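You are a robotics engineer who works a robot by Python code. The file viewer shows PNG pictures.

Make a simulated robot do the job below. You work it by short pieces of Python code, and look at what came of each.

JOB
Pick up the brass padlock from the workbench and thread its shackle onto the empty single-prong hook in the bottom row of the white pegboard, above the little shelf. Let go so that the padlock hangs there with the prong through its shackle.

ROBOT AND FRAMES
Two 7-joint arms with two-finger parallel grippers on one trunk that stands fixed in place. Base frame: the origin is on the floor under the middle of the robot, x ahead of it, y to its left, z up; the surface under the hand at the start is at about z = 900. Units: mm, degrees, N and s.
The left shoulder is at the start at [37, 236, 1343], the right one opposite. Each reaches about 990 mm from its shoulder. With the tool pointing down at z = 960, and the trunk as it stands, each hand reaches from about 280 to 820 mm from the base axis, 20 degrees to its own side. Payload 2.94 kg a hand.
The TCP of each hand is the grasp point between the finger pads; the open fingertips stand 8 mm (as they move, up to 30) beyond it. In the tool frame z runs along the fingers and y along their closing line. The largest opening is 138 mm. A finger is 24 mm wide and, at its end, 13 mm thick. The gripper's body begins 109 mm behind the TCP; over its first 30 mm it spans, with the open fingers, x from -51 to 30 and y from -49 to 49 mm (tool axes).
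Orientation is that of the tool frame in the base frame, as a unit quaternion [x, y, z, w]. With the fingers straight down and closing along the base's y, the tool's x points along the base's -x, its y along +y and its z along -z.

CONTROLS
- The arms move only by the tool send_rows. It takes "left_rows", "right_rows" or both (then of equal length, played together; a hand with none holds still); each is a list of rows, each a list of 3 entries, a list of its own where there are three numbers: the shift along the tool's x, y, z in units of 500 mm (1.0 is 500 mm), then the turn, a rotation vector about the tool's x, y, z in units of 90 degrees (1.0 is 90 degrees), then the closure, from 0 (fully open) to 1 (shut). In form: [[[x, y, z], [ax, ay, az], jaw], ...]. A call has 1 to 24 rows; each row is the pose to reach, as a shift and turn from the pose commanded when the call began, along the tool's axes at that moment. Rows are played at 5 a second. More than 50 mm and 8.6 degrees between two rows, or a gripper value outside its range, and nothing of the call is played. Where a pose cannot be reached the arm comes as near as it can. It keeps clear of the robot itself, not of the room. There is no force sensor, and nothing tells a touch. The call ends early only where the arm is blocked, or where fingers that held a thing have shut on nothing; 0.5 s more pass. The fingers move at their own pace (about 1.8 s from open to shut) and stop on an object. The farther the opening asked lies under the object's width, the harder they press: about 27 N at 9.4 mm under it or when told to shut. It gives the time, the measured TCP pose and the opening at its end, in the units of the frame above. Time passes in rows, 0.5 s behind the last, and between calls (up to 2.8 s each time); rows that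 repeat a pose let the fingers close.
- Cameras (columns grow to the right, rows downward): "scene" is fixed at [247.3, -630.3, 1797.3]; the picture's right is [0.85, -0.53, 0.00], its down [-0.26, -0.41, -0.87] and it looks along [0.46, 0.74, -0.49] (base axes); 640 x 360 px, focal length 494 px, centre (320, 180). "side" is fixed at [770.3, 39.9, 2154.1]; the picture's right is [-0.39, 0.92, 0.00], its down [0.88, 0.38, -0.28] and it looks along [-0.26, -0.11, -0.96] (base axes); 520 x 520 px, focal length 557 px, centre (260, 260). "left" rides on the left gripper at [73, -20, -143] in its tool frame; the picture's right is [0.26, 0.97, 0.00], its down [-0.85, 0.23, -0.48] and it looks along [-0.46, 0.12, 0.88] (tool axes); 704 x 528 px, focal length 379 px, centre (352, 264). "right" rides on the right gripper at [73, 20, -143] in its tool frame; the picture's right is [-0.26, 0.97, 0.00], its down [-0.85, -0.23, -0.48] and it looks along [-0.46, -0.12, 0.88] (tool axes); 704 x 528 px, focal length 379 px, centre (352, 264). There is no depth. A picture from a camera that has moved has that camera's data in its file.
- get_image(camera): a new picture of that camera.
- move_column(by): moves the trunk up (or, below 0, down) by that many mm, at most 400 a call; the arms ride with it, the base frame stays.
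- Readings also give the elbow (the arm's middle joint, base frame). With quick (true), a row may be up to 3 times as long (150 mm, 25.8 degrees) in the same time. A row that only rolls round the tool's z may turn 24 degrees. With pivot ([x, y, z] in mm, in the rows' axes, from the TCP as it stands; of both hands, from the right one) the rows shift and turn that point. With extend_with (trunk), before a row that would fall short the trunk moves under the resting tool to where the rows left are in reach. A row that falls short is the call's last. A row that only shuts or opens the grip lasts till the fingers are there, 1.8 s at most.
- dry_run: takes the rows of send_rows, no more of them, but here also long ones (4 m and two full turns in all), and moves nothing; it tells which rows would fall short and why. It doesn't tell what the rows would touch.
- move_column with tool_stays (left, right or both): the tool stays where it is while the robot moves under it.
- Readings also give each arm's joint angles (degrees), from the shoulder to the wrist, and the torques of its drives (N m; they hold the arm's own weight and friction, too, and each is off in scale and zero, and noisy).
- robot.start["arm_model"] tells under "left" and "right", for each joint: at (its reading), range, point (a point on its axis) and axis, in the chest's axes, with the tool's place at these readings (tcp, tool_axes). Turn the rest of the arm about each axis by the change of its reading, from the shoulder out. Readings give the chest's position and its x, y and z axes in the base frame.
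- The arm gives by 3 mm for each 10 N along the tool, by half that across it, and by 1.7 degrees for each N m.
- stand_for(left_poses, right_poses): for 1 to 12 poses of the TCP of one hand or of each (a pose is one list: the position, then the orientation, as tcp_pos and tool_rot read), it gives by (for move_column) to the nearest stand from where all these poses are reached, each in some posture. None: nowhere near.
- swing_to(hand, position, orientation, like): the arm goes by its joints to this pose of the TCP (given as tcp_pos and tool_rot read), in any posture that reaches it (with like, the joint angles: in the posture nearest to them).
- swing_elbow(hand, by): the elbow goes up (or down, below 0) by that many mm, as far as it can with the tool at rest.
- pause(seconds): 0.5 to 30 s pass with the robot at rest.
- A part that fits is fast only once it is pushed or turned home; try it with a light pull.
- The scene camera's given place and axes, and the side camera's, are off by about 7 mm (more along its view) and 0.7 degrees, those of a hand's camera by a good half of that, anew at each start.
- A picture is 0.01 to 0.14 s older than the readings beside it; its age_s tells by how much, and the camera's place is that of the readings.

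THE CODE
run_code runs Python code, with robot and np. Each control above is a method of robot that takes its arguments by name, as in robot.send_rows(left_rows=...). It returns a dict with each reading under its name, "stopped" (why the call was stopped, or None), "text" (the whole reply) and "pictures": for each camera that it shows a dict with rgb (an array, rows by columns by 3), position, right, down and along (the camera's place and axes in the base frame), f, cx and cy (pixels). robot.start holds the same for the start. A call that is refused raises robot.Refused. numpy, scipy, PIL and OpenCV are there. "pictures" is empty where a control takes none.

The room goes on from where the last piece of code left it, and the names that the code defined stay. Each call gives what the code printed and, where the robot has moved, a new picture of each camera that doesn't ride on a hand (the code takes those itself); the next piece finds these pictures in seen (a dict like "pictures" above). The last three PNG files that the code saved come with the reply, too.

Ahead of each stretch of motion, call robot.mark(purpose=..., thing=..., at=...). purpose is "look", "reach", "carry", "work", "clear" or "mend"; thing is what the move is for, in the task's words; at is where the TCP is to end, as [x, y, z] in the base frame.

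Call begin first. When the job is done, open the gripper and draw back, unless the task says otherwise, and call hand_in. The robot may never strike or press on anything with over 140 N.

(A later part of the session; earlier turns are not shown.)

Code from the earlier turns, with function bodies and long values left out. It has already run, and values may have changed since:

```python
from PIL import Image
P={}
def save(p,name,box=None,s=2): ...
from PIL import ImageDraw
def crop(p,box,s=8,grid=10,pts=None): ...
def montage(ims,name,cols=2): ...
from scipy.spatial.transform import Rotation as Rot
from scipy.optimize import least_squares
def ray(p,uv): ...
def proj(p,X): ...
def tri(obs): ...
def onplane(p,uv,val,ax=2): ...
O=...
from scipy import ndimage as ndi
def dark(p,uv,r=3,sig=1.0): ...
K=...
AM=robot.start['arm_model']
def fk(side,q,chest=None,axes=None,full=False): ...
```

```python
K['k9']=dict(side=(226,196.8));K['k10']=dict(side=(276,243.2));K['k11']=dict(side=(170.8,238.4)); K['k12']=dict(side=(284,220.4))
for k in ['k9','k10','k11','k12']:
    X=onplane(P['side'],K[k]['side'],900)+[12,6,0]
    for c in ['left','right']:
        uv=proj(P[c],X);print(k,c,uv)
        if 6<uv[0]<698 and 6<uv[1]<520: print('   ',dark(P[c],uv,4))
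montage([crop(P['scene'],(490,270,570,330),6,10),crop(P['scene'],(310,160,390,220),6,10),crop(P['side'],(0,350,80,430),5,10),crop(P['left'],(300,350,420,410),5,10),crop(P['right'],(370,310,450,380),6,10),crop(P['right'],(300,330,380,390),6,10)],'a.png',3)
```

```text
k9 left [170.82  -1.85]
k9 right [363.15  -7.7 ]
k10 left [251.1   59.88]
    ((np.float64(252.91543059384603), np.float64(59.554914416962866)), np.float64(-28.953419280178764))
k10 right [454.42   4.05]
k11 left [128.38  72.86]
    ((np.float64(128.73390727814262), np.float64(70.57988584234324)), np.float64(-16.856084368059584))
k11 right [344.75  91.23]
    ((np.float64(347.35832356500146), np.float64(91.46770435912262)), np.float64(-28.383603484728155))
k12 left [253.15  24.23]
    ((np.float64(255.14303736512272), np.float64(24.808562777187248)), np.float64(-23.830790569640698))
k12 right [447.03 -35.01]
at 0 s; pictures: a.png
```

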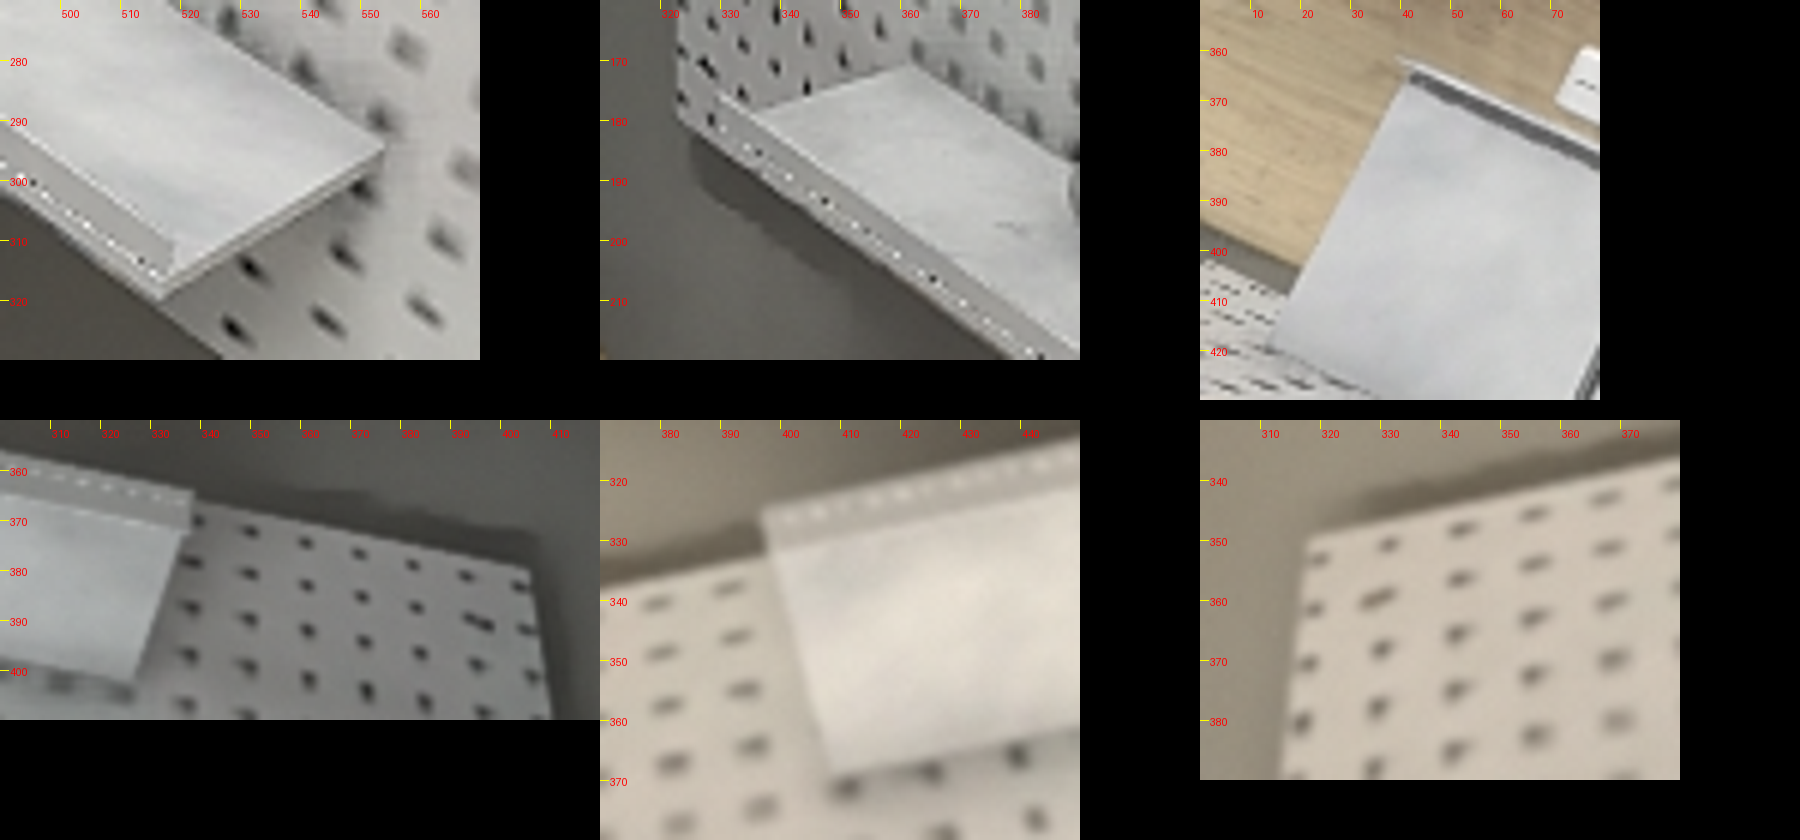

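```python
del K['k9']
K['k10'].update(left=(252.9,59.6),right=(456,5.2));K['k11'].update(left=(128.7,70.6),right=(347.4,91.5));K['k12'].update(left=(255.1,24.8))
IM={c+'0':dict(P[c],cam=c) for c in P}
OBS=[] # (point, image, uv, sigma)
for k,o in K.items():
    for c,uv in o.items():
        u,_=dark(P[c],uv,2) if uv[1]>6 else (uv,0)
        OBS.append((k,c+'0',np.array(u),0.4))
for k,o in O.items():
    for c,uv in o.items(): OBS.append((k,c+'0',np.array(uv),1.5 if (k in('tip','shtop') and c in('right','left')) else 0.8))
E={'cloth1':dict(scene=(308.4,351.6),side=(284.4,374.4),left=(293,203.6),right=(538,134.6)),
'cloth2':dict(scene=(380.4,312.2),left=(280.2,280.8)),
'shBR':dict(scene=(554.2,294.2),side=(12.8,419),right=(408.8,369)),
'shBL':dict(scene=(361.5,170.6),left=(326.6,402)),
'shFR':dict(scene=(516.7,320),right=(396.7,324.7)),
'pbL':dict(scene=(322.8,180),left=(406,379.6)),
}
for k,o in E.items():
    for c,uv in o.items(): OBS.append((k,c+'0',np.array(uv),0.7))
CAMS=['scene','side','left','right']
CORR={c:np.zeros(6) for c in CAMS}
def fix(p,cor=None):
    cor=CORR[p['cam']] if cor is None else cor
    A=np.stack([p['right'],p['down'],p['along']],1)
    B=A@Rot.from_rotvec(np.radians(cor[:3])).as_matrix()
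    return dict(p,position=p['position']+A@cor[3:],right=B[:,0],down=B[:,1],along=B[:,2])
PT={}
def BA(verbose=True,extra=None):
    names=sorted({o[0] for o in OBS})
    X0=[tri([(fix(IM[o[1]]),o[2]) for o in OBS if o[0]==n])[0] for n in names]
    idx={n:i for i,n in enumerate(names)}
    def f(x):
        cor={c:x[6*i:6*i+6] for i,c in enumerate(CAMS)};zt=x[24];X=x[25:].reshape(-1,3)
        F={k:fix(p,cor[p['cam']]) for k,p in IM.items()}
        r=[(proj(F[o[1]],X[idx[o[0]]])-o[2])/o[3] for o in OBS]
        for c in CAMS:
            s=1 if c in('scene','side') else .57
            r.append(cor[c]/(s*np.array([.45,.45,.45,4.5,4.5,7])))
        r.append([(X[idx[n]][2]-zt)/0.2 for n in names if n[0]=='k']);r.append([(zt-900)/6])
        if extra: r.append(extra(F,{n:X[i] for n,i in idx.items()}))
        return np.concatenate(r)
    x0=np.concatenate([np.concatenate([CORR[c] for c in CAMS]),[900],np.ravel(X0)])
    s=least_squares(f,x0,loss='soft_l1',f_scale=2)
    x=s.x;cov=np.linalg.pinv(s.jac.T@s.jac);sd=np.sqrt(np.diag(cov))
    for i,c in enumerate(CAMS): CORR[c]=x[6*i:6*i+6];print(c,CORR[c],sd[6*i:6*i+6])
    print('zt',x[24],sd[24],'cost',s.cost)
    r=f(x)
    for n,i in idx.items():
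        PT[n]=x[25+3*i:28+3*i]
        if verbose and (verbose is True or n in verbose): print(n,PT[n],sd[25+3*i:28+3*i],np.concatenate([r[2*j:2*j+2]*o[3] for j,o in enumerate(OBS) if o[0]==n]).round(1))
    return x[24]
zt=BA()
```

```text
scene [ 0.59  0.8   0.32  3.65  5.54 -4.65] [0.17 0.2  0.16 3.39 3.31 3.89]
side [-0.37 -0.06  0.09  5.2   5.46  5.56] [0.18 0.16 0.17 3.11 3.35 4.02]
left [-0.33  0.05 -0.11 -0.52  0.6  -4.7 ] [0.18 0.18 0.15 2.21 2.2  2.66]
right [ 0.07  0.03  0.06  0.18 -0.9  -0.07] [0.18 0.14 0.16 2.03 2.19 2.59]
zt 904.5718098569122 4.959487698547574 cost 53.332109263684636
bend [ 853.97 -159.96 1422.1 ] [3.31 2.36 2.89] [-0.2  0.6  0.1 -0.3  0.3  0.2 -0.1  0.6]
cloth1 [665.92  57.15 907.28] [3.54 3.17 5.33] [ 0.1 -0.2  0.1  0.1 -0.1 -0.2 -0.1 -0.1]
cloth2 [883.51  65.95 908.08] [4.94 3.7  6.01] [-0.2  0.2 -0.1  0.3]
k1 [549.72 222.08 904.56] [3.35 3.49 4.96] [ 0.1 -0.3  0.  -0.1 -0.  -0.3 -0.   0.1]
k10 [394.92 -76.86 904.56] [3.1  2.78 4.96] [ 0.   0.1 -0.2 -0.3  0.3  0.1]
k11 [ 480.14 -308.88  904.6 ] [3.13 3.05 4.96] [-0.4 -0.5  2.   0.4 -0.7 -0.1]
k12 [336.04 -80.91 904.58] [3.19 2.87 4.96] [ 0.1  0.4 -0.1 -0.2]
k2 [642.39 375.98 904.56] [3.72 4.21 4.96] [ 0.2 -0.1  0.1 -0.1 -0.  -0. ]
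k3 [740.05 306.41 904.57] [3.92 3.93 4.96] [ 0.2  0.  -0.  -0.  -0.  -0.2  0.2  0. ]
k4 [741.18 191.5  904.57] [3.82 3.49 4.96] [ 0.1 -0.   0.1 -0.  -0.  -0.1]
k5 [691.86 342.49 904.56] [3.8  4.07 4.96] [ 0.2 -0.2 -0.  -0.1  0.  -0.1  0.  -0. ]
k6 [773.96 379.55 904.56] [4.11 4.29 4.96] [ 0.1 -0.2  0.  -0.  -0.   0.   0.  -0.1]
k7 [336.07 345.19 904.56] [3.42 4.01 4.96] [-0.1 -0.   0.  -0.1  0.1 -0.2]
k8 [402.96 417.67 904.61] [3.52 4.37 4.96] [ 0.   0.5 -0.2  0.5 -4.9  1.5]
lockline [687.01 199.88 920.26] [3.74 3.67 5.47] [ 1.1  0.1  0.3 -0.2  0.1 -0.4  0.3  0. ]
pbL [ 928.36  400.75 1121.88] [5.74 5.01 5.4 ] [ 0. -0.  0. -0.]
root [ 920.85 -160.15 1419.77] [3.61 2.47 2.97] [-0.4  0.1 -0.2  0.5 -0.7  0.2  0.3 -0.9]
shBL [ 924.48  220.53 1231.45] [4.91 3.61 4.2 ] [-0.  0. -0.  0.]
shBR [ 926.52 -314.61 1229.96] [3.92 2.79 3.79] [ 0.3  0.   0.3 -0.1  0.1  0.1]
shFR [ 829.39 -315.39 1223.28] [4.25 2.81 4.64] [-0.1  0.1 -0.   0.1]
shtop [692.71 237.49 914.08] [3.84 3.93 5.76] [-0.3  0.  -0.1  0.1 -0.   0.5 -0.1  0.1]
tip [ 844.44 -159.64 1441.17] [3.29 2.39 2.93] [-0.2 -0.2  0.   0.2 -0.8  1.1 -0.6 -1.8]
top [ 923.79 -160.16 1438.46] [3.59 2.45 2.91] [ 0.2  0.6  0.1 -0.1 -0.1  0.5  0.1 -0.1]
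at 0 s; pictures: none, as the robot has not moved
```

```python
OBS=[o for o in OBS if not (o[0] in('k8','k11') and o[1]=='left0')]
zt=BA(False)
def Rxz(x,z):
    z=np.array(z,float);z/=np.linalg.norm(z);x=np.array(x,float);x-=z*(x@z);x/=np.linalg.norm(x)
    return np.stack([x,np.cross(z,x),z],1)
def quat(R): return Rot.from_matrix(R).as_quat().tolist()
CH=np.array(robot.start['chest position']);AX=np.array(robot.start['chest axes'])
RNG=np.array(AM['left']['range'])
def ik(side,pos,R,q0,chest=CH,axes=AX,w=0.02):
    def f(q):
        p,Rt=fk(side,q,chest,axes)
        return np.concatenate([p-pos,np.degrees(Rot.from_matrix(R.T@Rt).as_rotvec())*3,w*(q-q0)])
    s=least_squares(f,np.clip(q0,RNG[:,0]+.1,RNG[:,1]-.1),bounds=(RNG[:,0],RNG[:,1]))
    return s.x,np.linalg.norm(f(s.x)[:6])
def Rhook(pitch,yaw,sgn=1):
    return Rot.from_euler('ZY',[yaw,pitch],degrees=True).as_matrix()@Rxz([0,0,sgn],[1,0,0])
rng=np.random.default_rng(0)
for sgn in(1,-1):
    Rg=Rxz(np.array([.15,.99,0])*sgn,[0,0,-1])
    poses=[(np.array([687,195,935.]),Rg)]
    for hole,pit in(([845,-160,1441],40),([885,-160,1413],8)):
        R=Rhook(pit,-10,sgn);poses.append((np.array(hole)-R@np.array([29*sgn,0,22]),R))
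    print(sgn,robot.stand_for(left_poses=[list(p)+quat(R) for p,R in poses])['text'])
    print(sgn,robot.stand_for(left_poses=[list(p)+quat(R) for p,R in poses[1:]])['text'])
    print(sgn,'right',robot.stand_for(right_poses=[list(p)+quat(R) for p,R in poses[:1]])['text'])
    for i,(p,R) in enumerate(poses):
        print('pose',p)
        for t in range(7):
            q0=rng.uniform(RNG[:,0],RNG[:,1]) if t else np.array(robot.start['left_joint angles'])
            ch=CH+[0,0,130*(i>0)]
            q,e=ik('left',p,R,q0,ch)
            if e<1: print('  ',t,q.round(0),fk('left',q,ch,AX,True)[2][3].round(0))
```

```text
scene [ 0.4   0.84  0.27  2.99  3.59 -5.1 ] [0.16 0.2  0.16 3.34 3.12 3.93]
side [-0.34 -0.09  0.07  3.88  5.02  8.78] [0.18 0.16 0.17 3.   3.29 4.15]
left [-0.2  -0.12 -0.17 -0.27  0.58 -5.08] [0.18 0.18 0.16 2.21 2.2  2.69]
right [ 0.07 -0.09 -0.06  0.12 -0.67  0.21] [0.18 0.15 0.16 2.03 2.17 2.59]
zt 903.1333766685793 4.828248291498177 cost 35.41786665240625
1 by: None
1 by: 200.0
1 right by: None
pose [687. 195. 935.]
   1 [ 103.   31. -147.   58.  -24.   50.   92.] [ 417.  297. 1392.]
   2 [ 104.  -10.  147.   52. -117.  -64. -114.] [ 389.   77. 1328.]
   3 [  95.  -17.  118.   51.  -92.  -77. -116.] [ 377.   61. 1272.]
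   4 [  61.   31.  -35.   53. -127.   96.  103.] [ 379.  358. 1174.]
   5 [  54.   18.   -4.   58. -158.  108.   91.] [ 363.  306. 1115.]
pose [ 810.05 -153.84 1432.93]
   0 [ 132.    7. -147.   42.  -29.   35.   33.] [ 343.   94. 1647.]
   4 [ 91. -23.  39.  56. 145.  78.   1.] [ 349.   18. 1406.]
   5 [ 120.   14. -107.   37.  -77.   50.   44.] [ 380.  135. 1607.]
   6 [ 120.   13. -109.   37.  -75.   49.   43.] [ 379.  134. 1610.]
pose [ 859.57 -155.52 1387.34]
   0 [ 103.   15. -109.   63.   16.  -50.  -62.] [ 418.  176. 1506.]
   6 [  73.    1.  -48.   55.  -17.  -51. -109.] [ 391.  146. 1322.]
-1 by: None
-1 by: 200.0
-1 right by: None
pose [687. 195. 935.]
   0 [ 103.   31. -147.   58.  -24.   50.  -88.] [ 417.  297. 1392.]
   1 [  96.   39. -113.   75.  112.  -57.  127.] [ 411.  341. 1369.]
   2 [  85.   40. -100.   52.  -71.   68.  -74.] [ 407.  364. 1309.]
   3 [ 108.   -7.  147.   75.   72.   60. -137.] [ 390.   82. 1358.]
   4 [ 86. -19.  95.  52. -75. -85.  65.] [ 368.   62. 1228.]
   5 [  56.   -5.   15.   60.   -8. -111.   87.] [ 348.  169. 1099.]
pose [ 810.05 -153.84 1432.93]
   0 [ 129.    9. -139.   41.  -39.   38. -144.] [ 351.  104. 1641.]
   1 [ 95.   8. -54.  57.  39. -77.  56.] [ 414.  144. 1468.]
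   3 [ 93. -23.  19.  43. -26. -76.  22.] [ 342.    6. 1419.]
pose [ 859.57 -155.52 1387.34]
   0 [ 120.    5. -125.   50. -135.   38.  -65.] [ 372.   90. 1583.]
   1 [ 79.   7. -63.  57.  -7. -53.  82.] [ 409.  172. 1359.]
   3 [ 82.  10. -70.  58.  -3. -53.  87.] [ 415.  180. 1380.]
   5 [ 101.   15. -106.   63.   15.  -50.  115.] [ 420.  180. 1496.]
at 0 s; pictures: scene, side
```

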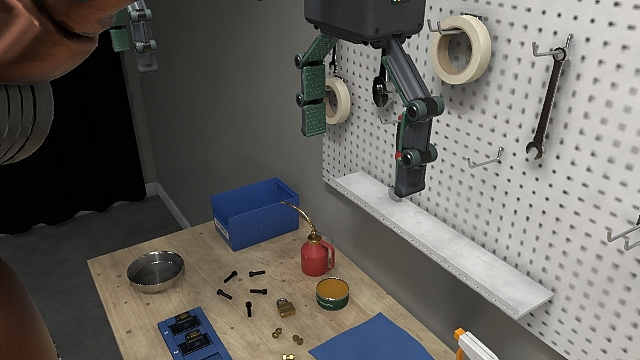

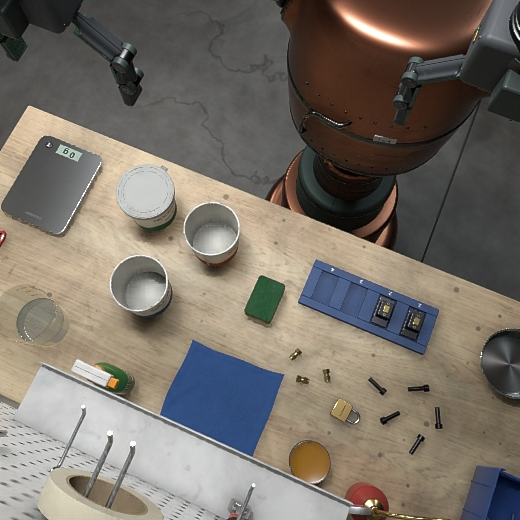

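```python
def rows_from(p0,R0,poses,jaws):
    out=[]
    for (p,R),j in zip(poses,jaws):
        out.append([(R0.T@(np.array(p)-p0)/500).tolist(),(np.degrees(Rot.from_matrix(R0.T@R).as_rotvec())/90).tolist(),float(j)])
    return out
cp=np.array(robot.start['left_tcp_pos'],float);cR=Rot.from_quat(robot.start['left_tool_rot']).as_matrix()
sgn=-1
Rg=Rxz([-.15,-.99,0],[0,0,-1]);pg=np.array([687,195,935.])
print('grasp',robot.stand_for(left_poses=[list(pg)+quat(Rg)])['text'])
def hp(hole,pit,yaw,off=(-29,0,22)):
    R=Rhook(pit,yaw,-1);return (np.array(hole)-R@np.array(off),R)
for yaw in(0,-10,-15,-20,-25):
    print(yaw,[ (pit,robot.stand_for(left_poses=[list(p)+quat(R) for p,R in [hp([845,-160,1441],pit,yaw),hp([852,-160,1426],pit,yaw)]])['by']) for pit in(20,25,30,35,40,45)],
      [(x,robot.stand_for(left_poses=[list(p)+quat(R) for p,R in [hp([x,-160,1413],5,yaw)]])['by']) for x in (875,885,895)])
r=robot.dry_run(left_rows=rows_from(cp,cR,[(pg+[-10,0,130],Rg),(pg,Rg),(pg+[-20,0,100],Rg),hp([780,-150,1490],35,-20),hp([845,-160,1441],35,-20),hp([854,-160,1422],30,-20),hp([880,-160,1413],5,-10)],[0.5]*7))
print(r['text'])
```

```text
grasp by: -300.0
0 [(20, 100.0), (25, 100.0), (30, 200.0), (35, None), (40, None), (45, None)] [(875, 0.0), (885, 0.0), (895, None)]
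-10 [(20, 100.0), (25, 100.0), (30, 200.0), (35, 200.0), (40, 200.0), (45, None)] [(875, 0.0), (885, 0.0), (895, 0.0)]
-15 [(20, 100.0), (25, 100.0), (30, 200.0), (35, 200.0), (40, 200.0), (45, None)] [(875, 0.0), (885, 0.0), (895, 0.0)]
-20 [(20, 100.0), (25, 100.0), (30, 200.0), (35, 200.0), (40, 200.0), (45, None)] [(875, 0.0), (885, 0.0), (895, 0.0)]
-25 [(20, 100.0), (25, 100.0), (30, 200.0), (35, 200.0), (40, 200.0), (45, None)] [(875, 0.0), (885, 0.0), (895, 0.0)]
every row is in reach
at 0 s; pictures: scene, side
```

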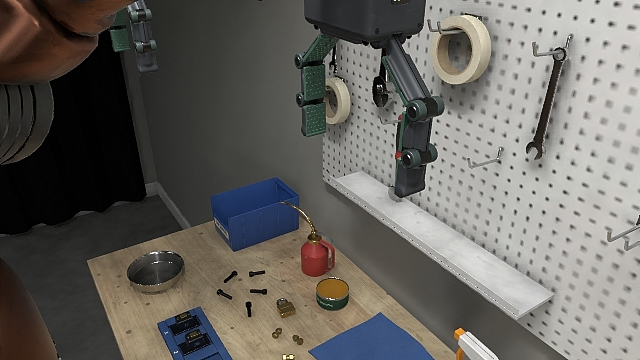

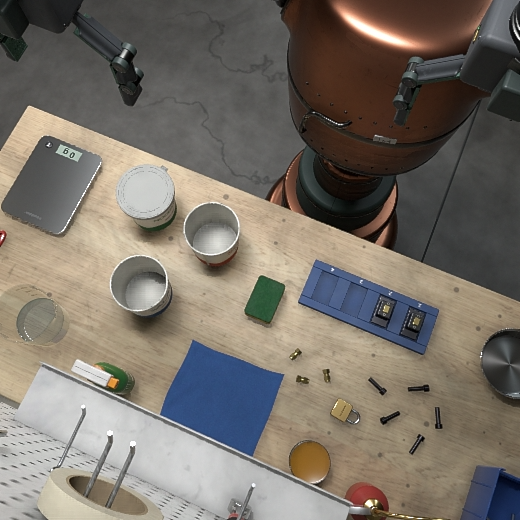

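```python
for yaw,pit in((0,30),(-10,30),(-10,35),(-15,35),(-10,40),(-15,40),(-20,40),(-20,45)):
    r=robot.dry_run(left_rows=rows_from(cp,cR,[(pg+[-10,0,130],Rg),(pg,Rg),(pg+[-20,0,100],Rg),hp([815,-160,1475],pit,yaw),hp([845,-160,1441],pit,yaw),hp([854,-160,1422],pit-5,yaw),hp([885,-160,1413],3,yaw/2)],[0.5]*7))
    print(yaw,pit,r['text'])
from scipy.spatial.transform import Slerp
def line(a,b,n):
    s=Slerp([0,1],Rot.from_matrix([a[1],b[1]]))
    return [(a[0]+(b[0]-a[0])*t,s(t).as_matrix()) for t in np.linspace(0,1,n+1)[1:]]
q=np.array(robot.start['left_joint angles'])
W=[(cp,cR),(pg+[-10,0,130],Rg),(pg,Rg),(pg+[-20,0,100],Rg),hp([815,-160,1475],35,-20),hp([845,-160,1441],35,-20),hp([885,-160,1413],3,-8)]
for a,b in zip(W,W[1:]):
    for i,(p,R) in enumerate(line(a,b,12)):
        q,e=ik('left',p,R,q)
        if i%4==3: J=fk('left',q,full=True)[2];print(p.round(0),q.round(0),round(e,1),J[3].round(0),J[5].round(0))
```

```text
0 30 every row is in reach
-10 30 every row is in reach
-10 35 every row is in reach
-15 35 every row is in reach
-10 40 every row is in reach
-15 40 every row is in reach
-20 40 every row is in reach
-20 45 left hand would fall short: row 5 (row 5: joint 7 at its end (1 is at the shoulder); short by 30.0 mm and 0.0 degrees; another posture of the arm reaches the last pose; with extend_with the robot looks for a place from which the rows are in reach)
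[ 500.  154. 1426.] [ 156.   51. -145.   80.  -25.   88. -130.] 0.0 [ 200.  335. 1667.] [ 500.  155. 1683.]
[ 589.  175. 1245.] [ 139.   47. -147.   81.  -27.   68. -107.] 0.0 [ 292.  331. 1605.] [ 589.  175. 1502.]
[ 677.  195. 1065.] [ 116.   38. -147.   65.  -25.   58.  -87.] 0.0 [ 387.  309. 1482.] [ 677.  195. 1322.]
[ 680.  195. 1022.] [ 112.   36. -147.   64.  -25.   55.  -87.] 0.0 [ 399.  306. 1455.] [ 680.  195. 1279.]
[684. 195. 978.] [ 107.   34. -147.   61.  -25.   52.  -87.] 0.0 [ 409.  302. 1425.] [ 684.  195. 1235.]
[687. 195. 935.] [ 103.   32. -147.   58.  -24.   50.  -88.] 0.0 [ 417.  298. 1391.] [ 687.  195. 1192.]
[680. 195. 968.] [ 107.   34. -147.   62.  -25.   51.  -87.] 0.0 [ 410.  303. 1421.] [ 680.  195. 1225.]
[ 674.  195. 1002.] [ 111.   36. -147.   65.  -25.   52.  -86.] 0.0 [ 401.  307. 1448.] [ 674.  195. 1259.]
[ 667.  195. 1035.] [ 114.   37. -147.   68.  -26.   54.  -86.] 0.0 [ 390.  312. 1473.] [ 667.  195. 1292.]
[ 705.   81. 1178.] [ 130.   30. -143.   70.  -38.   50.  -96.] 0.0 [ 351.  235. 1557.] [ 619.   57. 1419.]
[ 744.  -34. 1321.] [ 138.   25. -136.   63.  -46.   46. -118.] 0.0 [ 319.  190. 1591.] [ 581.  -29. 1519.]
[ 782. -148. 1464.] [ 134.   21. -123.   42.  -46.   43. -158.] 0.0 [ 332.  161. 1568.] [ 585.  -76. 1611.]
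[ 792. -148. 1453.] [ 133.   20. -123.   40.  -45.   43. -158.] 0.0 [ 339.  158. 1558.] [ 595.  -76. 1600.]
[ 802. -148. 1441.] [ 131.   19. -123.   38.  -45.   42. -159.] 0.0 [ 346.  155. 1547.] [ 605.  -76. 1589.]
[ 812. -148. 1430.] [ 129.   18. -123.   36.  -45.   42. -160.] 0.0 [ 353.  151. 1536.] [ 615.  -76. 1577.]
[ 829. -151. 1415.] [ 134.   16. -134.   45.  -54.   27. -140.] 0.0 [ 338.  136. 1551.] [ 603.  -88. 1521.]
[ 845. -154. 1400.] [ 137.    7. -147.   47.  -74.   19. -104.] 0.0 [ 319.   83. 1544.] [ 601. -103. 1461.]
[ 862. -157. 1385.] [ 134.   -1. -147.   44. -108.   28.  -68.] 0.0 [ 322.   47. 1505.] [ 608. -121. 1399.]
at 0 s; pictures: scene, side
```

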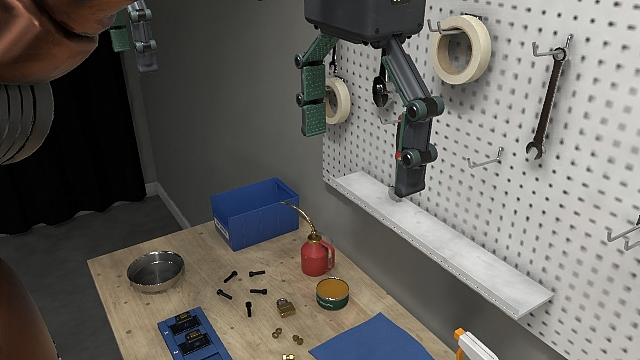

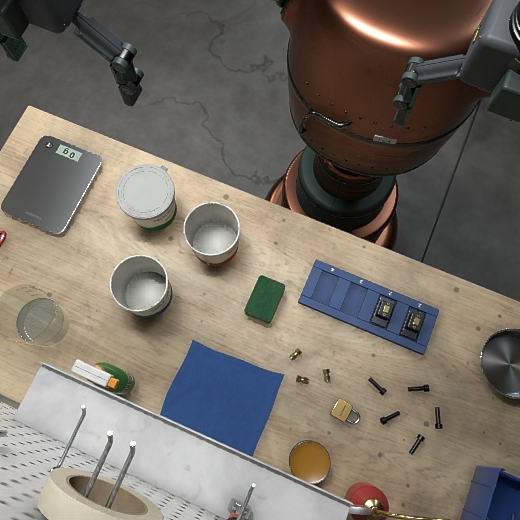

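```python
CMD=[cp.copy(),cR.copy()];JAW=[0.0];LAST=[None]
def ease(n,a=0.25):
    t=(np.arange(n)+.5)/n
    v=np.minimum(1,np.minimum(t,1-t)/a+0.1);s=np.cumsum(v);return s/s[-1]
def play(poses,jaws):
    r=robot.send_rows(left_rows=rows_from(CMD[0],CMD[1],poses,jaws))
    CMD[0]=np.array(poses[-1][0],float);CMD[1]=poses[-1][1];JAW[0]=jaws[-1];LAST[0]=r
    Rm=Rot.from_quat(r['left_tool_rot']).as_matrix()
    print('stopped',r['stopped'],'t',r['time_s'],'pos',r['left_tcp_pos'],'err',np.array(r['left_tcp_pos'])-CMD[0],np.degrees(Rot.from_matrix(Rm@CMD[1].T).as_rotvec()),'open',r['left_opening'])
    print('q',r['left_joint angles'],'tau',r['left_joint torques'],'chest',r['chest position'],'right',r['right_tcp_pos'])
    return r
def go(p,R,n,jaw=None):
    jaw=JAW[0] if jaw is None else jaw
    s=Slerp([0,1],Rot.from_matrix([CMD[1],R]));T=np.clip(ease(n),0,1)
    return play([(CMD[0]+(np.array(p)-CMD[0])*t,s(t).as_matrix()) for t in T],[JAW[0]+(jaw-JAW[0])*t for t in T])
def snap(c,name):
    r=robot.get_image(camera=c);p=dict(r['pictures'][c],cam=c)
    src=r if 'left_tcp_pos' in r else LAST[0]
    p['tcp']=np.array(src['left_tcp_pos'],float);p['R']=Rot.from_quat(src['left_tool_rot']).as_matrix()
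    IM[name]=p;return p
pre=np.array([684,195,1015.])
robot.mark(purpose='reach',thing='brass padlock',at=pre.tolist())
r=go(pre,Rg,19,0.54)
p=snap('left','left1');snap('scene','scene1');snap('side','side1');snap('right','right1')
save(p,'a.png',s=2)
save(IM['right1'],'b.png',s=1.5)
```

```text
stopped None t 4.3 pos [681.8, 197.0, 1013.9] err [-2.2  2.  -1.1] [ 0.    0.   -0.14] open 63.8
q [102.3, 41.8, -124.5, 59.6, -48.1, 62.9, -77.5] tau [34.18, 4.58, 10.42, -7.55, 1.01, 0.04, 0.07] chest [9.9, -0.0, 1302.4] right [503.5, -306.3, 1596.0]
at 4 s; pictures: scene, side, a.png, b.png
```

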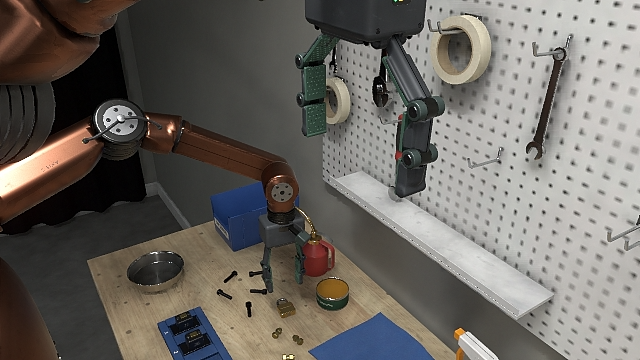

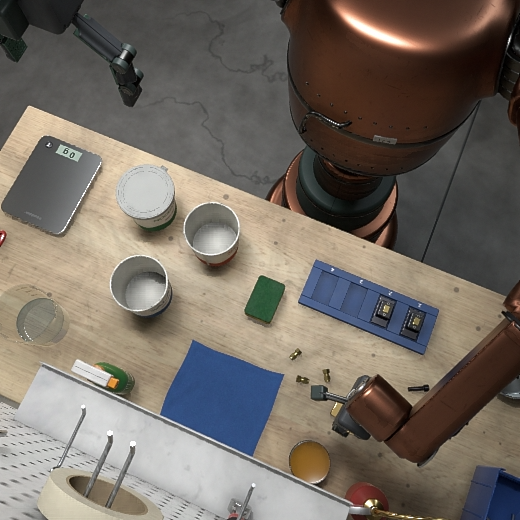

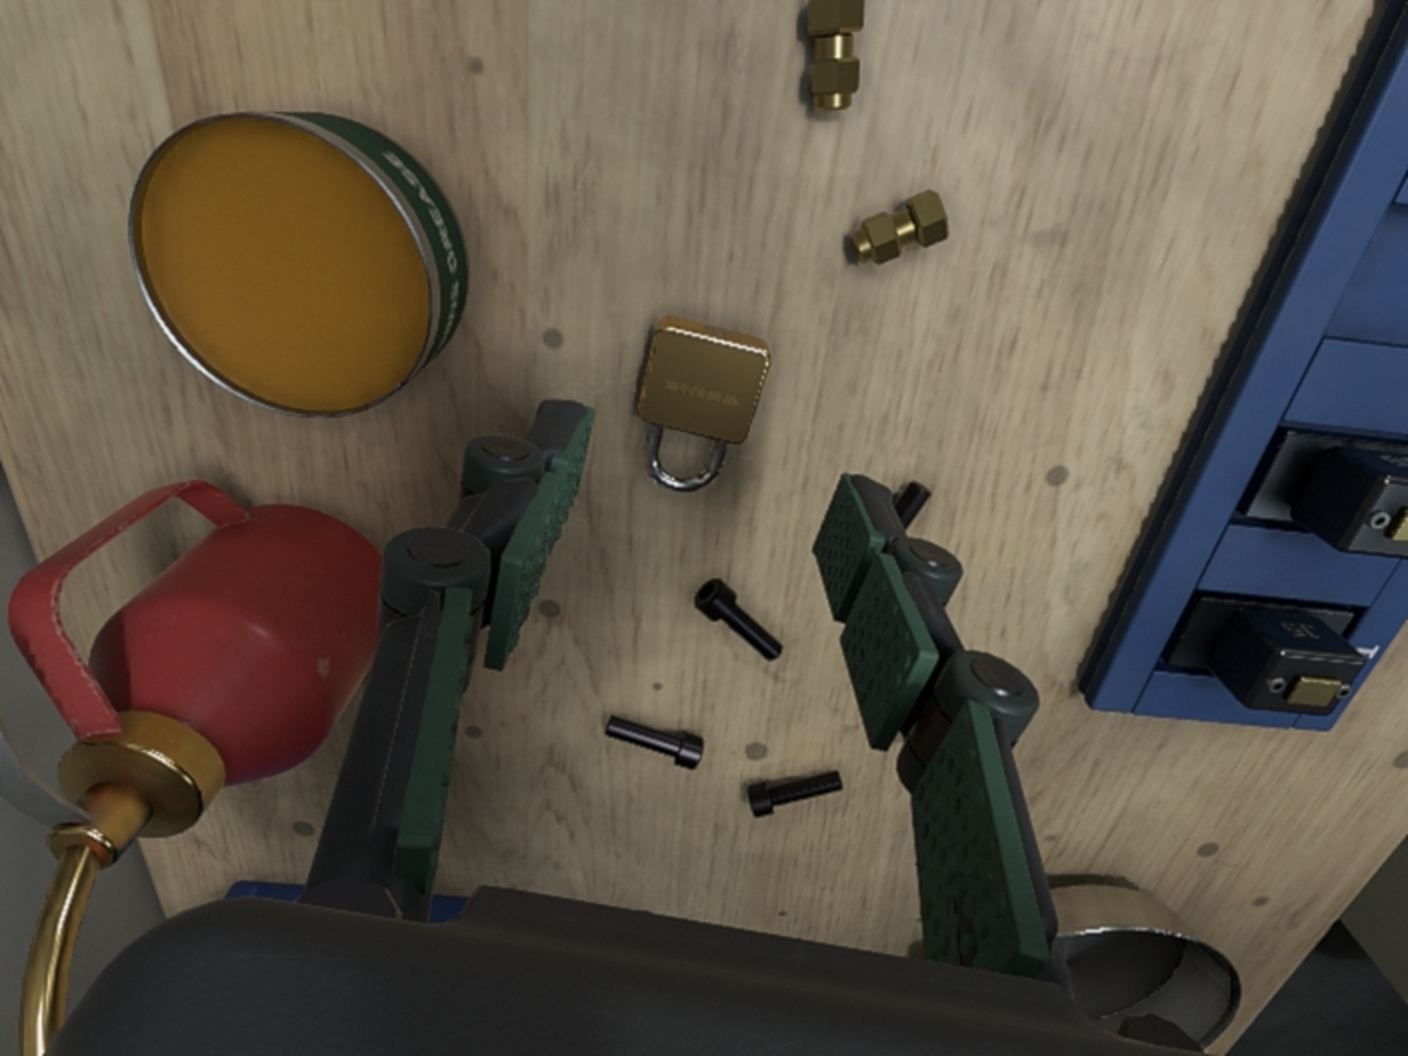

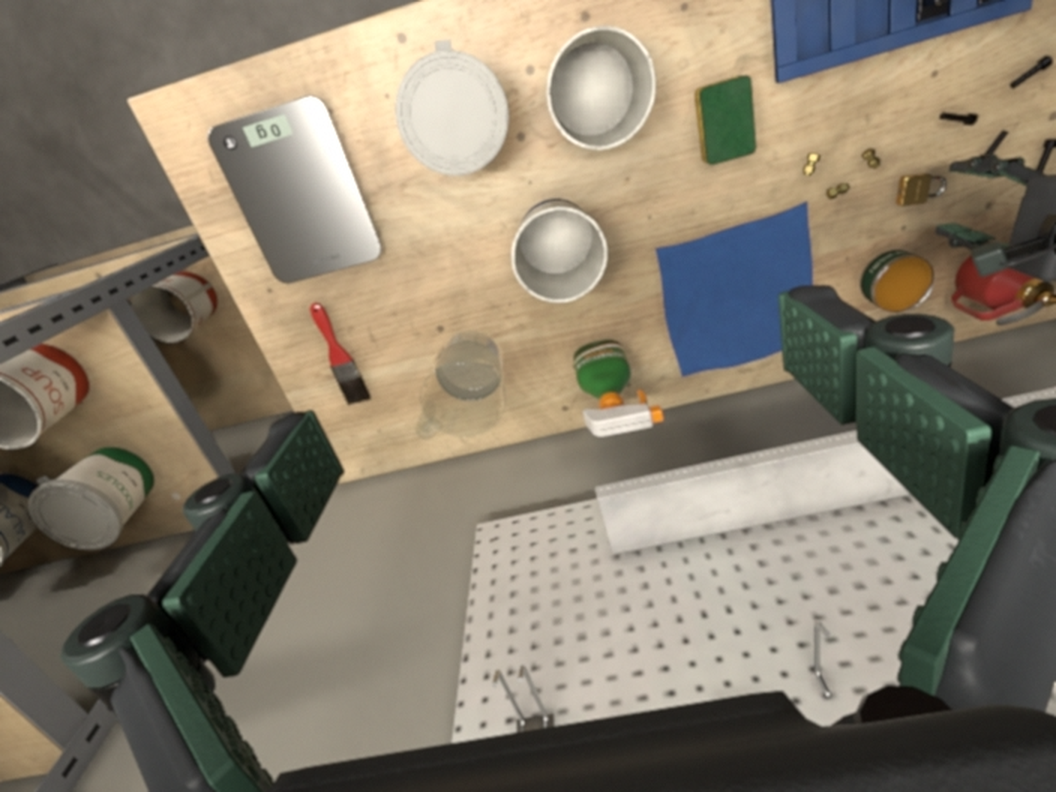

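```python
p=IM['left1'];print(p['tcp'],p['position'],p['R'].T@(p['position']-p['tcp']))
print(fk('left',r['left_joint angles'],np.array(r['chest position']),np.array(r['chest axes']))[0])
for k in ['k1','k2','k3','k4','k5','k6','k7','k8']:
    uv=proj(fix(p),PT[k])
    if 10<uv[0]<694 and 10<uv[1]<500:
        u,g=dark(p,uv,6,2.0);print(k,uv,np.array(u),g)
        OBS.append((k,'left1',np.array(u),0.5))
zt=BA(['k1','k2','k3','k4','k5','k6','k7','k8','tip','bend','root','lockline','shtop'])
crop(p,(300,145,400,255),10).save('a.png')
montage([crop(p,(230,190,320,340),6),crop(p,(390,225,480,380),6),crop(IM['scene1'],(250,240,320,320),8)],'b.png',3)
montage([crop(IM['left0'],(80,180,220,350),6),crop(IM['left0'],(470,265,610,445),6)],'c.png',2)
```

```text
[ 681.8  197.  1013.9] [ 690.2  122.2 1158.9] [  72.65  -19.69 -145.  ]
[ 682.55  196.14 1016.23]
k1 [527.68 232.03] [528.33 238.16] -31.468592374279012
k2 [375.73 372.52] [377.46 375.09] -26.22957662271834
k3 [270.86 300.55] [276.13 305.47] -15.698009238897185
k4 [270.85 161.57] [276.67 168.87] -19.362797572041785
k5 [325.44 339.67] [328.59 343.27] -13.255696350415619
k6 [232.94 362.85] [237.41 366.02] -10.597721715890323
k8 [598.15 423.55] [604.26 424.83] -23.170922408531993
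scene [ 0.39  0.66  0.24  2.34  4.08 -7.86] [0.14 0.15 0.15 3.24 3.14 3.05]
side [-0.28 -0.03 -0.06  4.85  3.06  8.08] [0.14 0.15 0.15 2.91 2.83 2.91]
left [-0.09  0.01 -0.21  0.54 -1.3  -8.17] [0.12 0.12 0.15 1.41 1.79 2.23]
right [ 0.23 -0.05 -0.17 -0.57 -1.47 -1.63] [0.15 0.11 0.15 1.68 2.13 2.53]
zt 902.1901770055038 2.51421671504756 cost 42.52177911461454
bend [ 850.07 -160.26 1422.5 ] [1.7  1.65 2.66] [-0.1  0.5  0.1 -0.4  0.4  0.  -0.1  0.8]
k1 [544.11 221.27 902.19] [1.11 1.11 2.51] [ 0.1 -0.3  0.2  0.   0.2 -0.1 -0.   0.1  0.1 -0.2]
k2 [637.01 374.96 902.14] [1.07 1.19 2.52] [ 0.4 -0.2 -0.   0.1 -0.2  0.1  0.4  0.3]
k3 [734.02 305.88 902.21] [1.02 1.19 2.52] [ 0.1  0.   0.2 -0.1  0.1 -0.3  0.2 -0.2 -0.3 -0.3]
k4 [735.65 190.52 902.2 ] [1.02 1.18 2.52] [ 0.1  0.1  0.1 -0.1  0.1 -0.1 -0.1  0. ]
k5 [686.23 341.76 902.17] [1.04 1.16 2.52] [ 0.3 -0.3 -0.   0.   0.  -0.  -0.   0.1  0.2  0. ]
k6 [768.12 378.83 902.17] [1.07 1.23 2.52] [ 0.1 -0.3  0.  -0.  -0.1  0.1  0.  -0.2  0.   0.1]
k7 [329.44 344.02 902.18] [1.19 1.45 2.52] [ 0.1 -0.1 -0.2 -0.  -0.  -0.2]
k8 [397.14 415.58 902.26] [1.32 1.52 2.52] [-0.4  0.6 -4.5  1.6 -0.3  0.1]
lockline [681.54 198.81 918.49] [1.45 1.71 3.65] [ 1.1  0.   0.3 -0.3  0.1 -0.3  0.2 -0. ]
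root [ 916.77 -160.29 1420.01] [1.81 1.77 2.71] [-0.4  0.1 -0.2  0.5 -0.6 -0.   0.3 -0.6]
shtop [687.17 236.5  912.12] [1.56 1.98 4.01] [-0.3  0.  -0.1  0.1  0.   0.6 -0.1  0.1]
tip [ 840.63 -159.93 1441.5 ] [1.75 1.73 2.73] [-0.  -0.3  0.1  0.2 -0.6  0.9 -0.7 -1.6]
at 4 s; pictures: a.png, b.png, c.png
```

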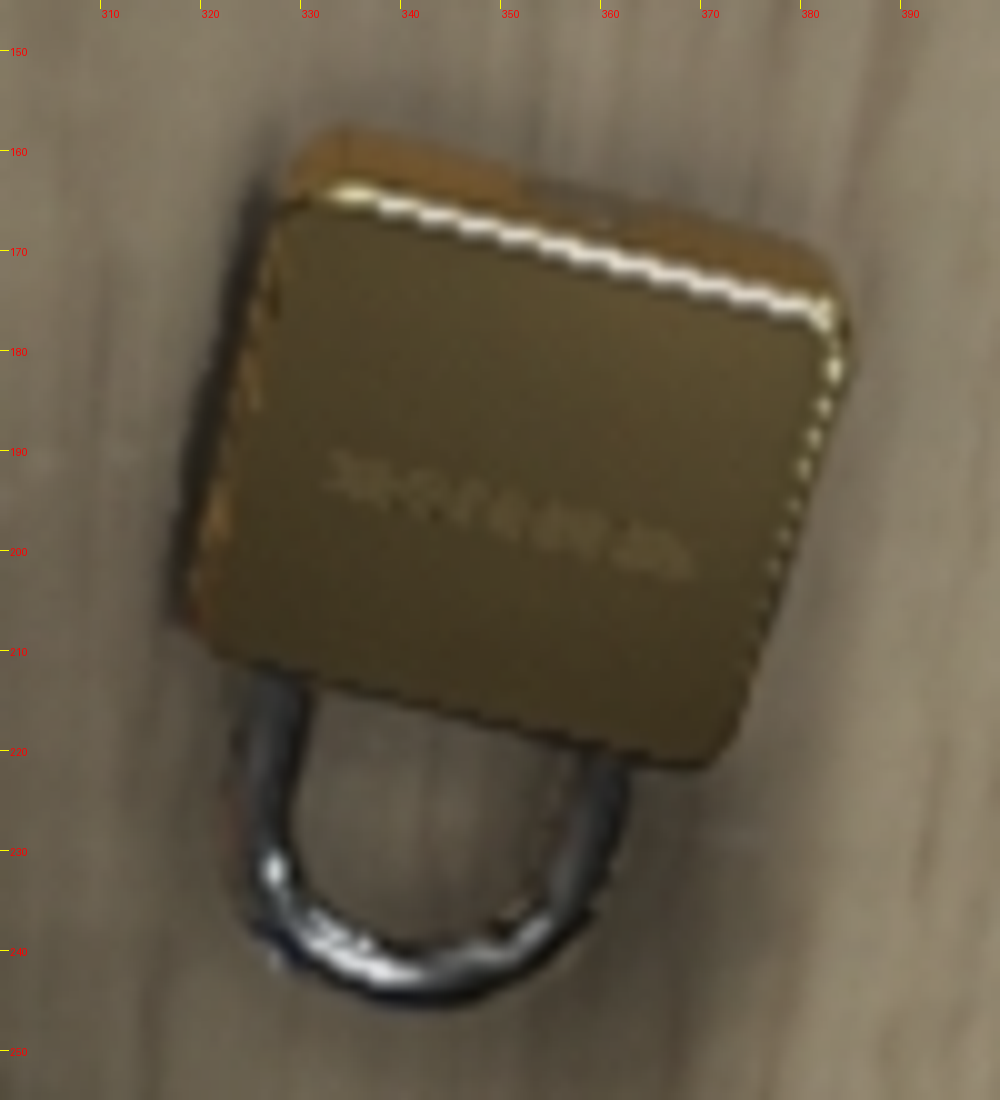

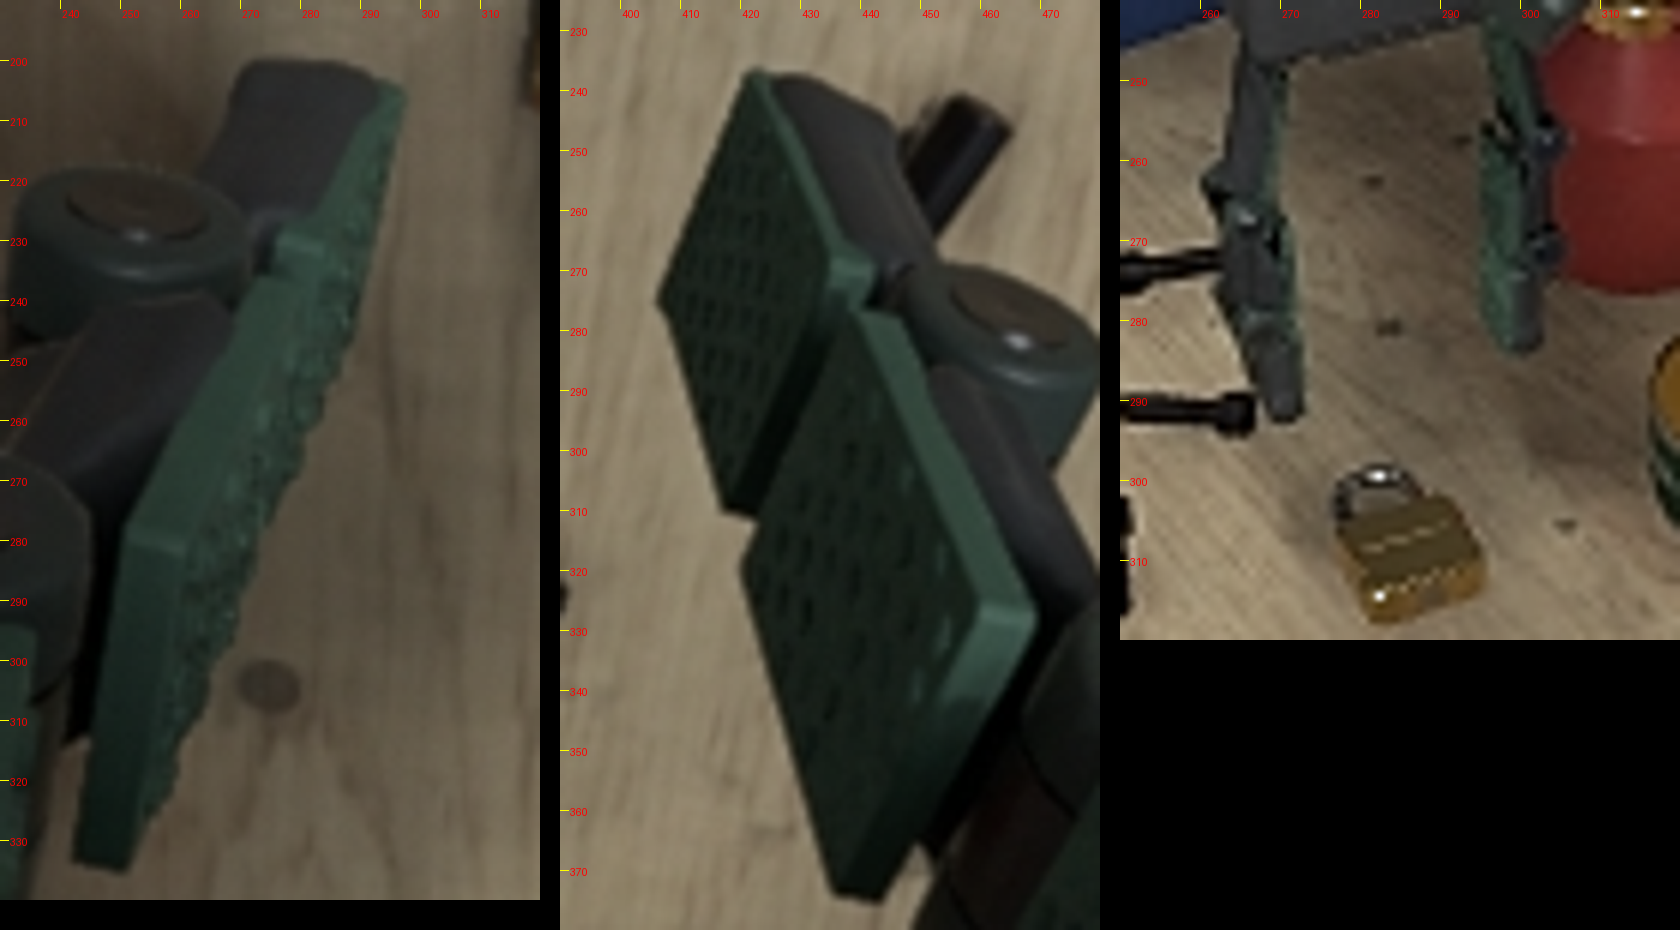

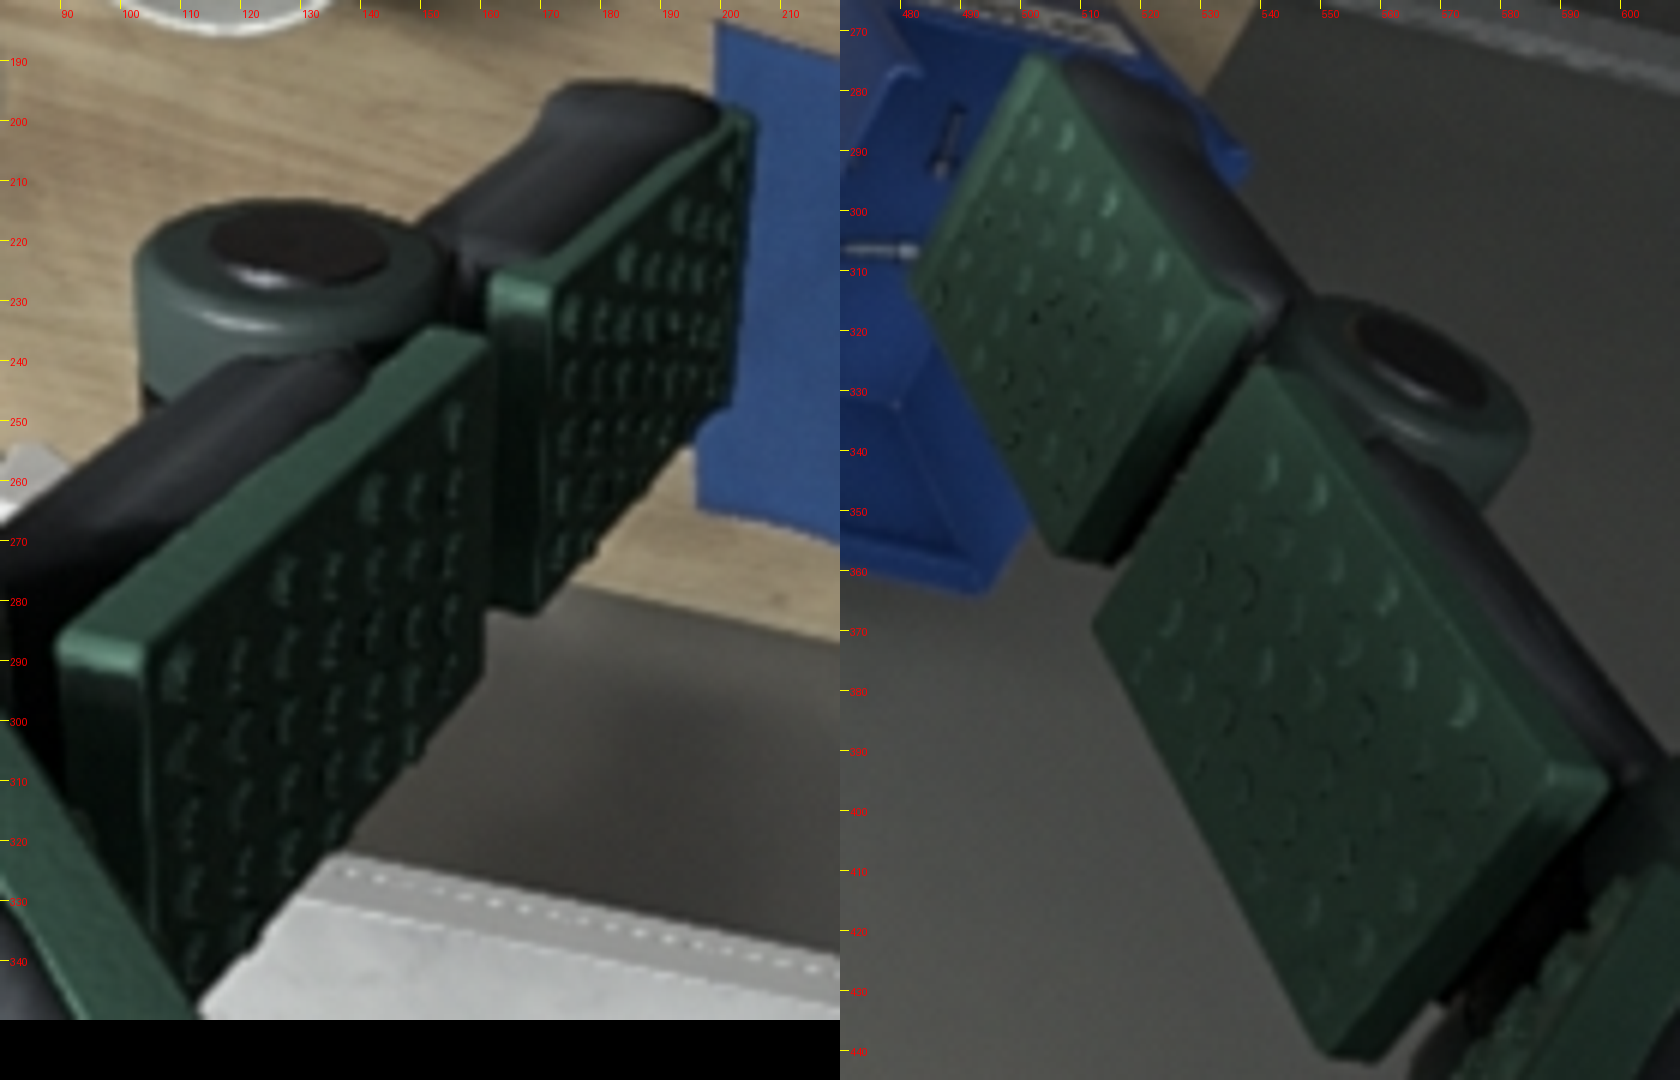

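```python
OBS=[o for o in OBS if not (o[0]=='k8' and o[1]=='side0')]
p0=IM['left0']
R0=cR
TC=dict(p,position=np.array([72.9,-20.3,-142.8]),right=p['R'].T@p['right'],down=p['R'].T@p['down'],along=p['R'].T@p['along'])
print(TC['right'],TC['down'],TC['along'])
for name,c in(('nominal',TC),('corr',fix(TC))):
    print(name)
    for uv,y in(((205.8,199.5),-69),((201.8,247.5),-69),((501.5,274),69),((481.5,311.5),69),((421.5,236.3),31.9),((406,274.8),31.9),((435,268),31.9),((417,310),31.9)):
        print(onplane(c,uv,y,1))
    print(onplane(c,(297.5,205),11.5,0),onplane(c,(421.5,236.3),11.5,0))
F=fix(p)
for z in(917,):
    for uv in [(334,164),(381,175.8),(383.3,182),(377.3,201.6),(327,175),(321.8,197),(325,211.5),(365,221.3),(351,196.8)]:
        X=onplane(F,uv,z);print(uv,X,p['R'].T@(X-p['tcp']))
for uv in [(324.8,220),(329.8,220),(357.7,225),(363,225),(342,239.5),(341.5,246)]:
    X=onplane(F,uv,909.5);print(uv,X,p['R'].T@(X-p['tcp']))
print(tri([(F,(351,196.8))]+[(fix(IM[c+'0']),O['lockline'][c]) for c in CAMS]))
pts=[p['tcp']+p['R']@np.array([x,y,z]) for x in(-12,12) for y in(-32,32) for z in (28,)]
montage([crop(IM['scene1'],(250,250,320,320),10,pts=proj(fix(IM['scene1']),pts)),crop(IM['right1'],(610,90,690,170),10,pts=proj(fix(IM['right0']),pts))],'a.png')
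print(robot.get_image(camera='left')['text'])
```

```text
[0.26 0.97 0.  ] [-0.85  0.23 -0.48] [-0.46  0.12  0.88]
nominal
[  2.88 -69.    18.71]
[-21.92 -69.    19.21]
[ 6.44 69.    9.29]
[-15.59  69.     9.42]
[ 8.3 31.9 26.1]
[-14.57  31.9   26.78]
[ 9.04 31.9  -7.03]
[-12.65  31.9   -7.05]
[ 11.5  -29.1   17.49] [11.5  29.31 17.73]
corr
[  8.46 -69.     9.54]
[-16.13 -69.    10.26]
[10.91 69.    3.94]
[-11.22  69.     3.9 ]
[12.22 31.9  21.9 ]
[-10.85  31.9   22.3 ]
[ 13.07  31.9  -11.8 ]
[ -8.79  31.9  -12.05]
[ 11.5  -30.52  22.89] [11.5  32.48 23.77]
(334, 164) [695.86 178.84 917.  ] [ 15.81 -16.67  96.9 ]
(381, 175.8) [664.22 183.   917.  ] [16.51 15.25 96.9 ]
(383.3, 182) [662.06 186.96 917.  ] [12.93 17.98 96.9 ]
(377.3, 201.6) [664.04 200.95 917.  ] [-1.2  18.15 96.9 ]
(327, 175) [699.8 186.6 917. ] [  7.54 -19.38  96.9 ]
(321.8, 197) [702.06 202.09 917.  ] [ -8.11 -19.25  96.9 ]
(325, 211.5) [699.06 212.26 917.  ] [-17.71 -14.73  96.9 ]
(365, 221.3) [670.52 216.28 917.  ] [-17.33  14.09  96.9 ]
(351, 196.8) [682.32 199.65 917.  ] [-2.69 -0.11 96.9 ]
(324.8, 220) [698.94 221.64 909.5 ] [-26.96 -13.19 104.4 ]
(329.8, 220) [695.35 221.22 909.5 ] [-26.   -9.7 104.4]
(357.7, 225) [674.83 222.75 909.5 ] [-24.39  10.81 104.4 ]
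(363, 225) [670.99 222.3  909.5 ] [-23.36  14.53 104.4 ]
(342, 239.5) [685.   235.63 909.5 ] [-38.66   2.72 104.4 ]
(341.5, 246) [684.83 241.   909.5 ] [-43.95   3.71 104.4 ]
(array([681.56, 199.12, 918.4 ]), [array([1.23, 0.02]), array([ 1.06, -0.01]), array([ 0.42, -0.21]), array([ 0.24, -0.3 ]), array([ 0.32, -0.05])])
taken
at 4 s; pictures: a.png
```

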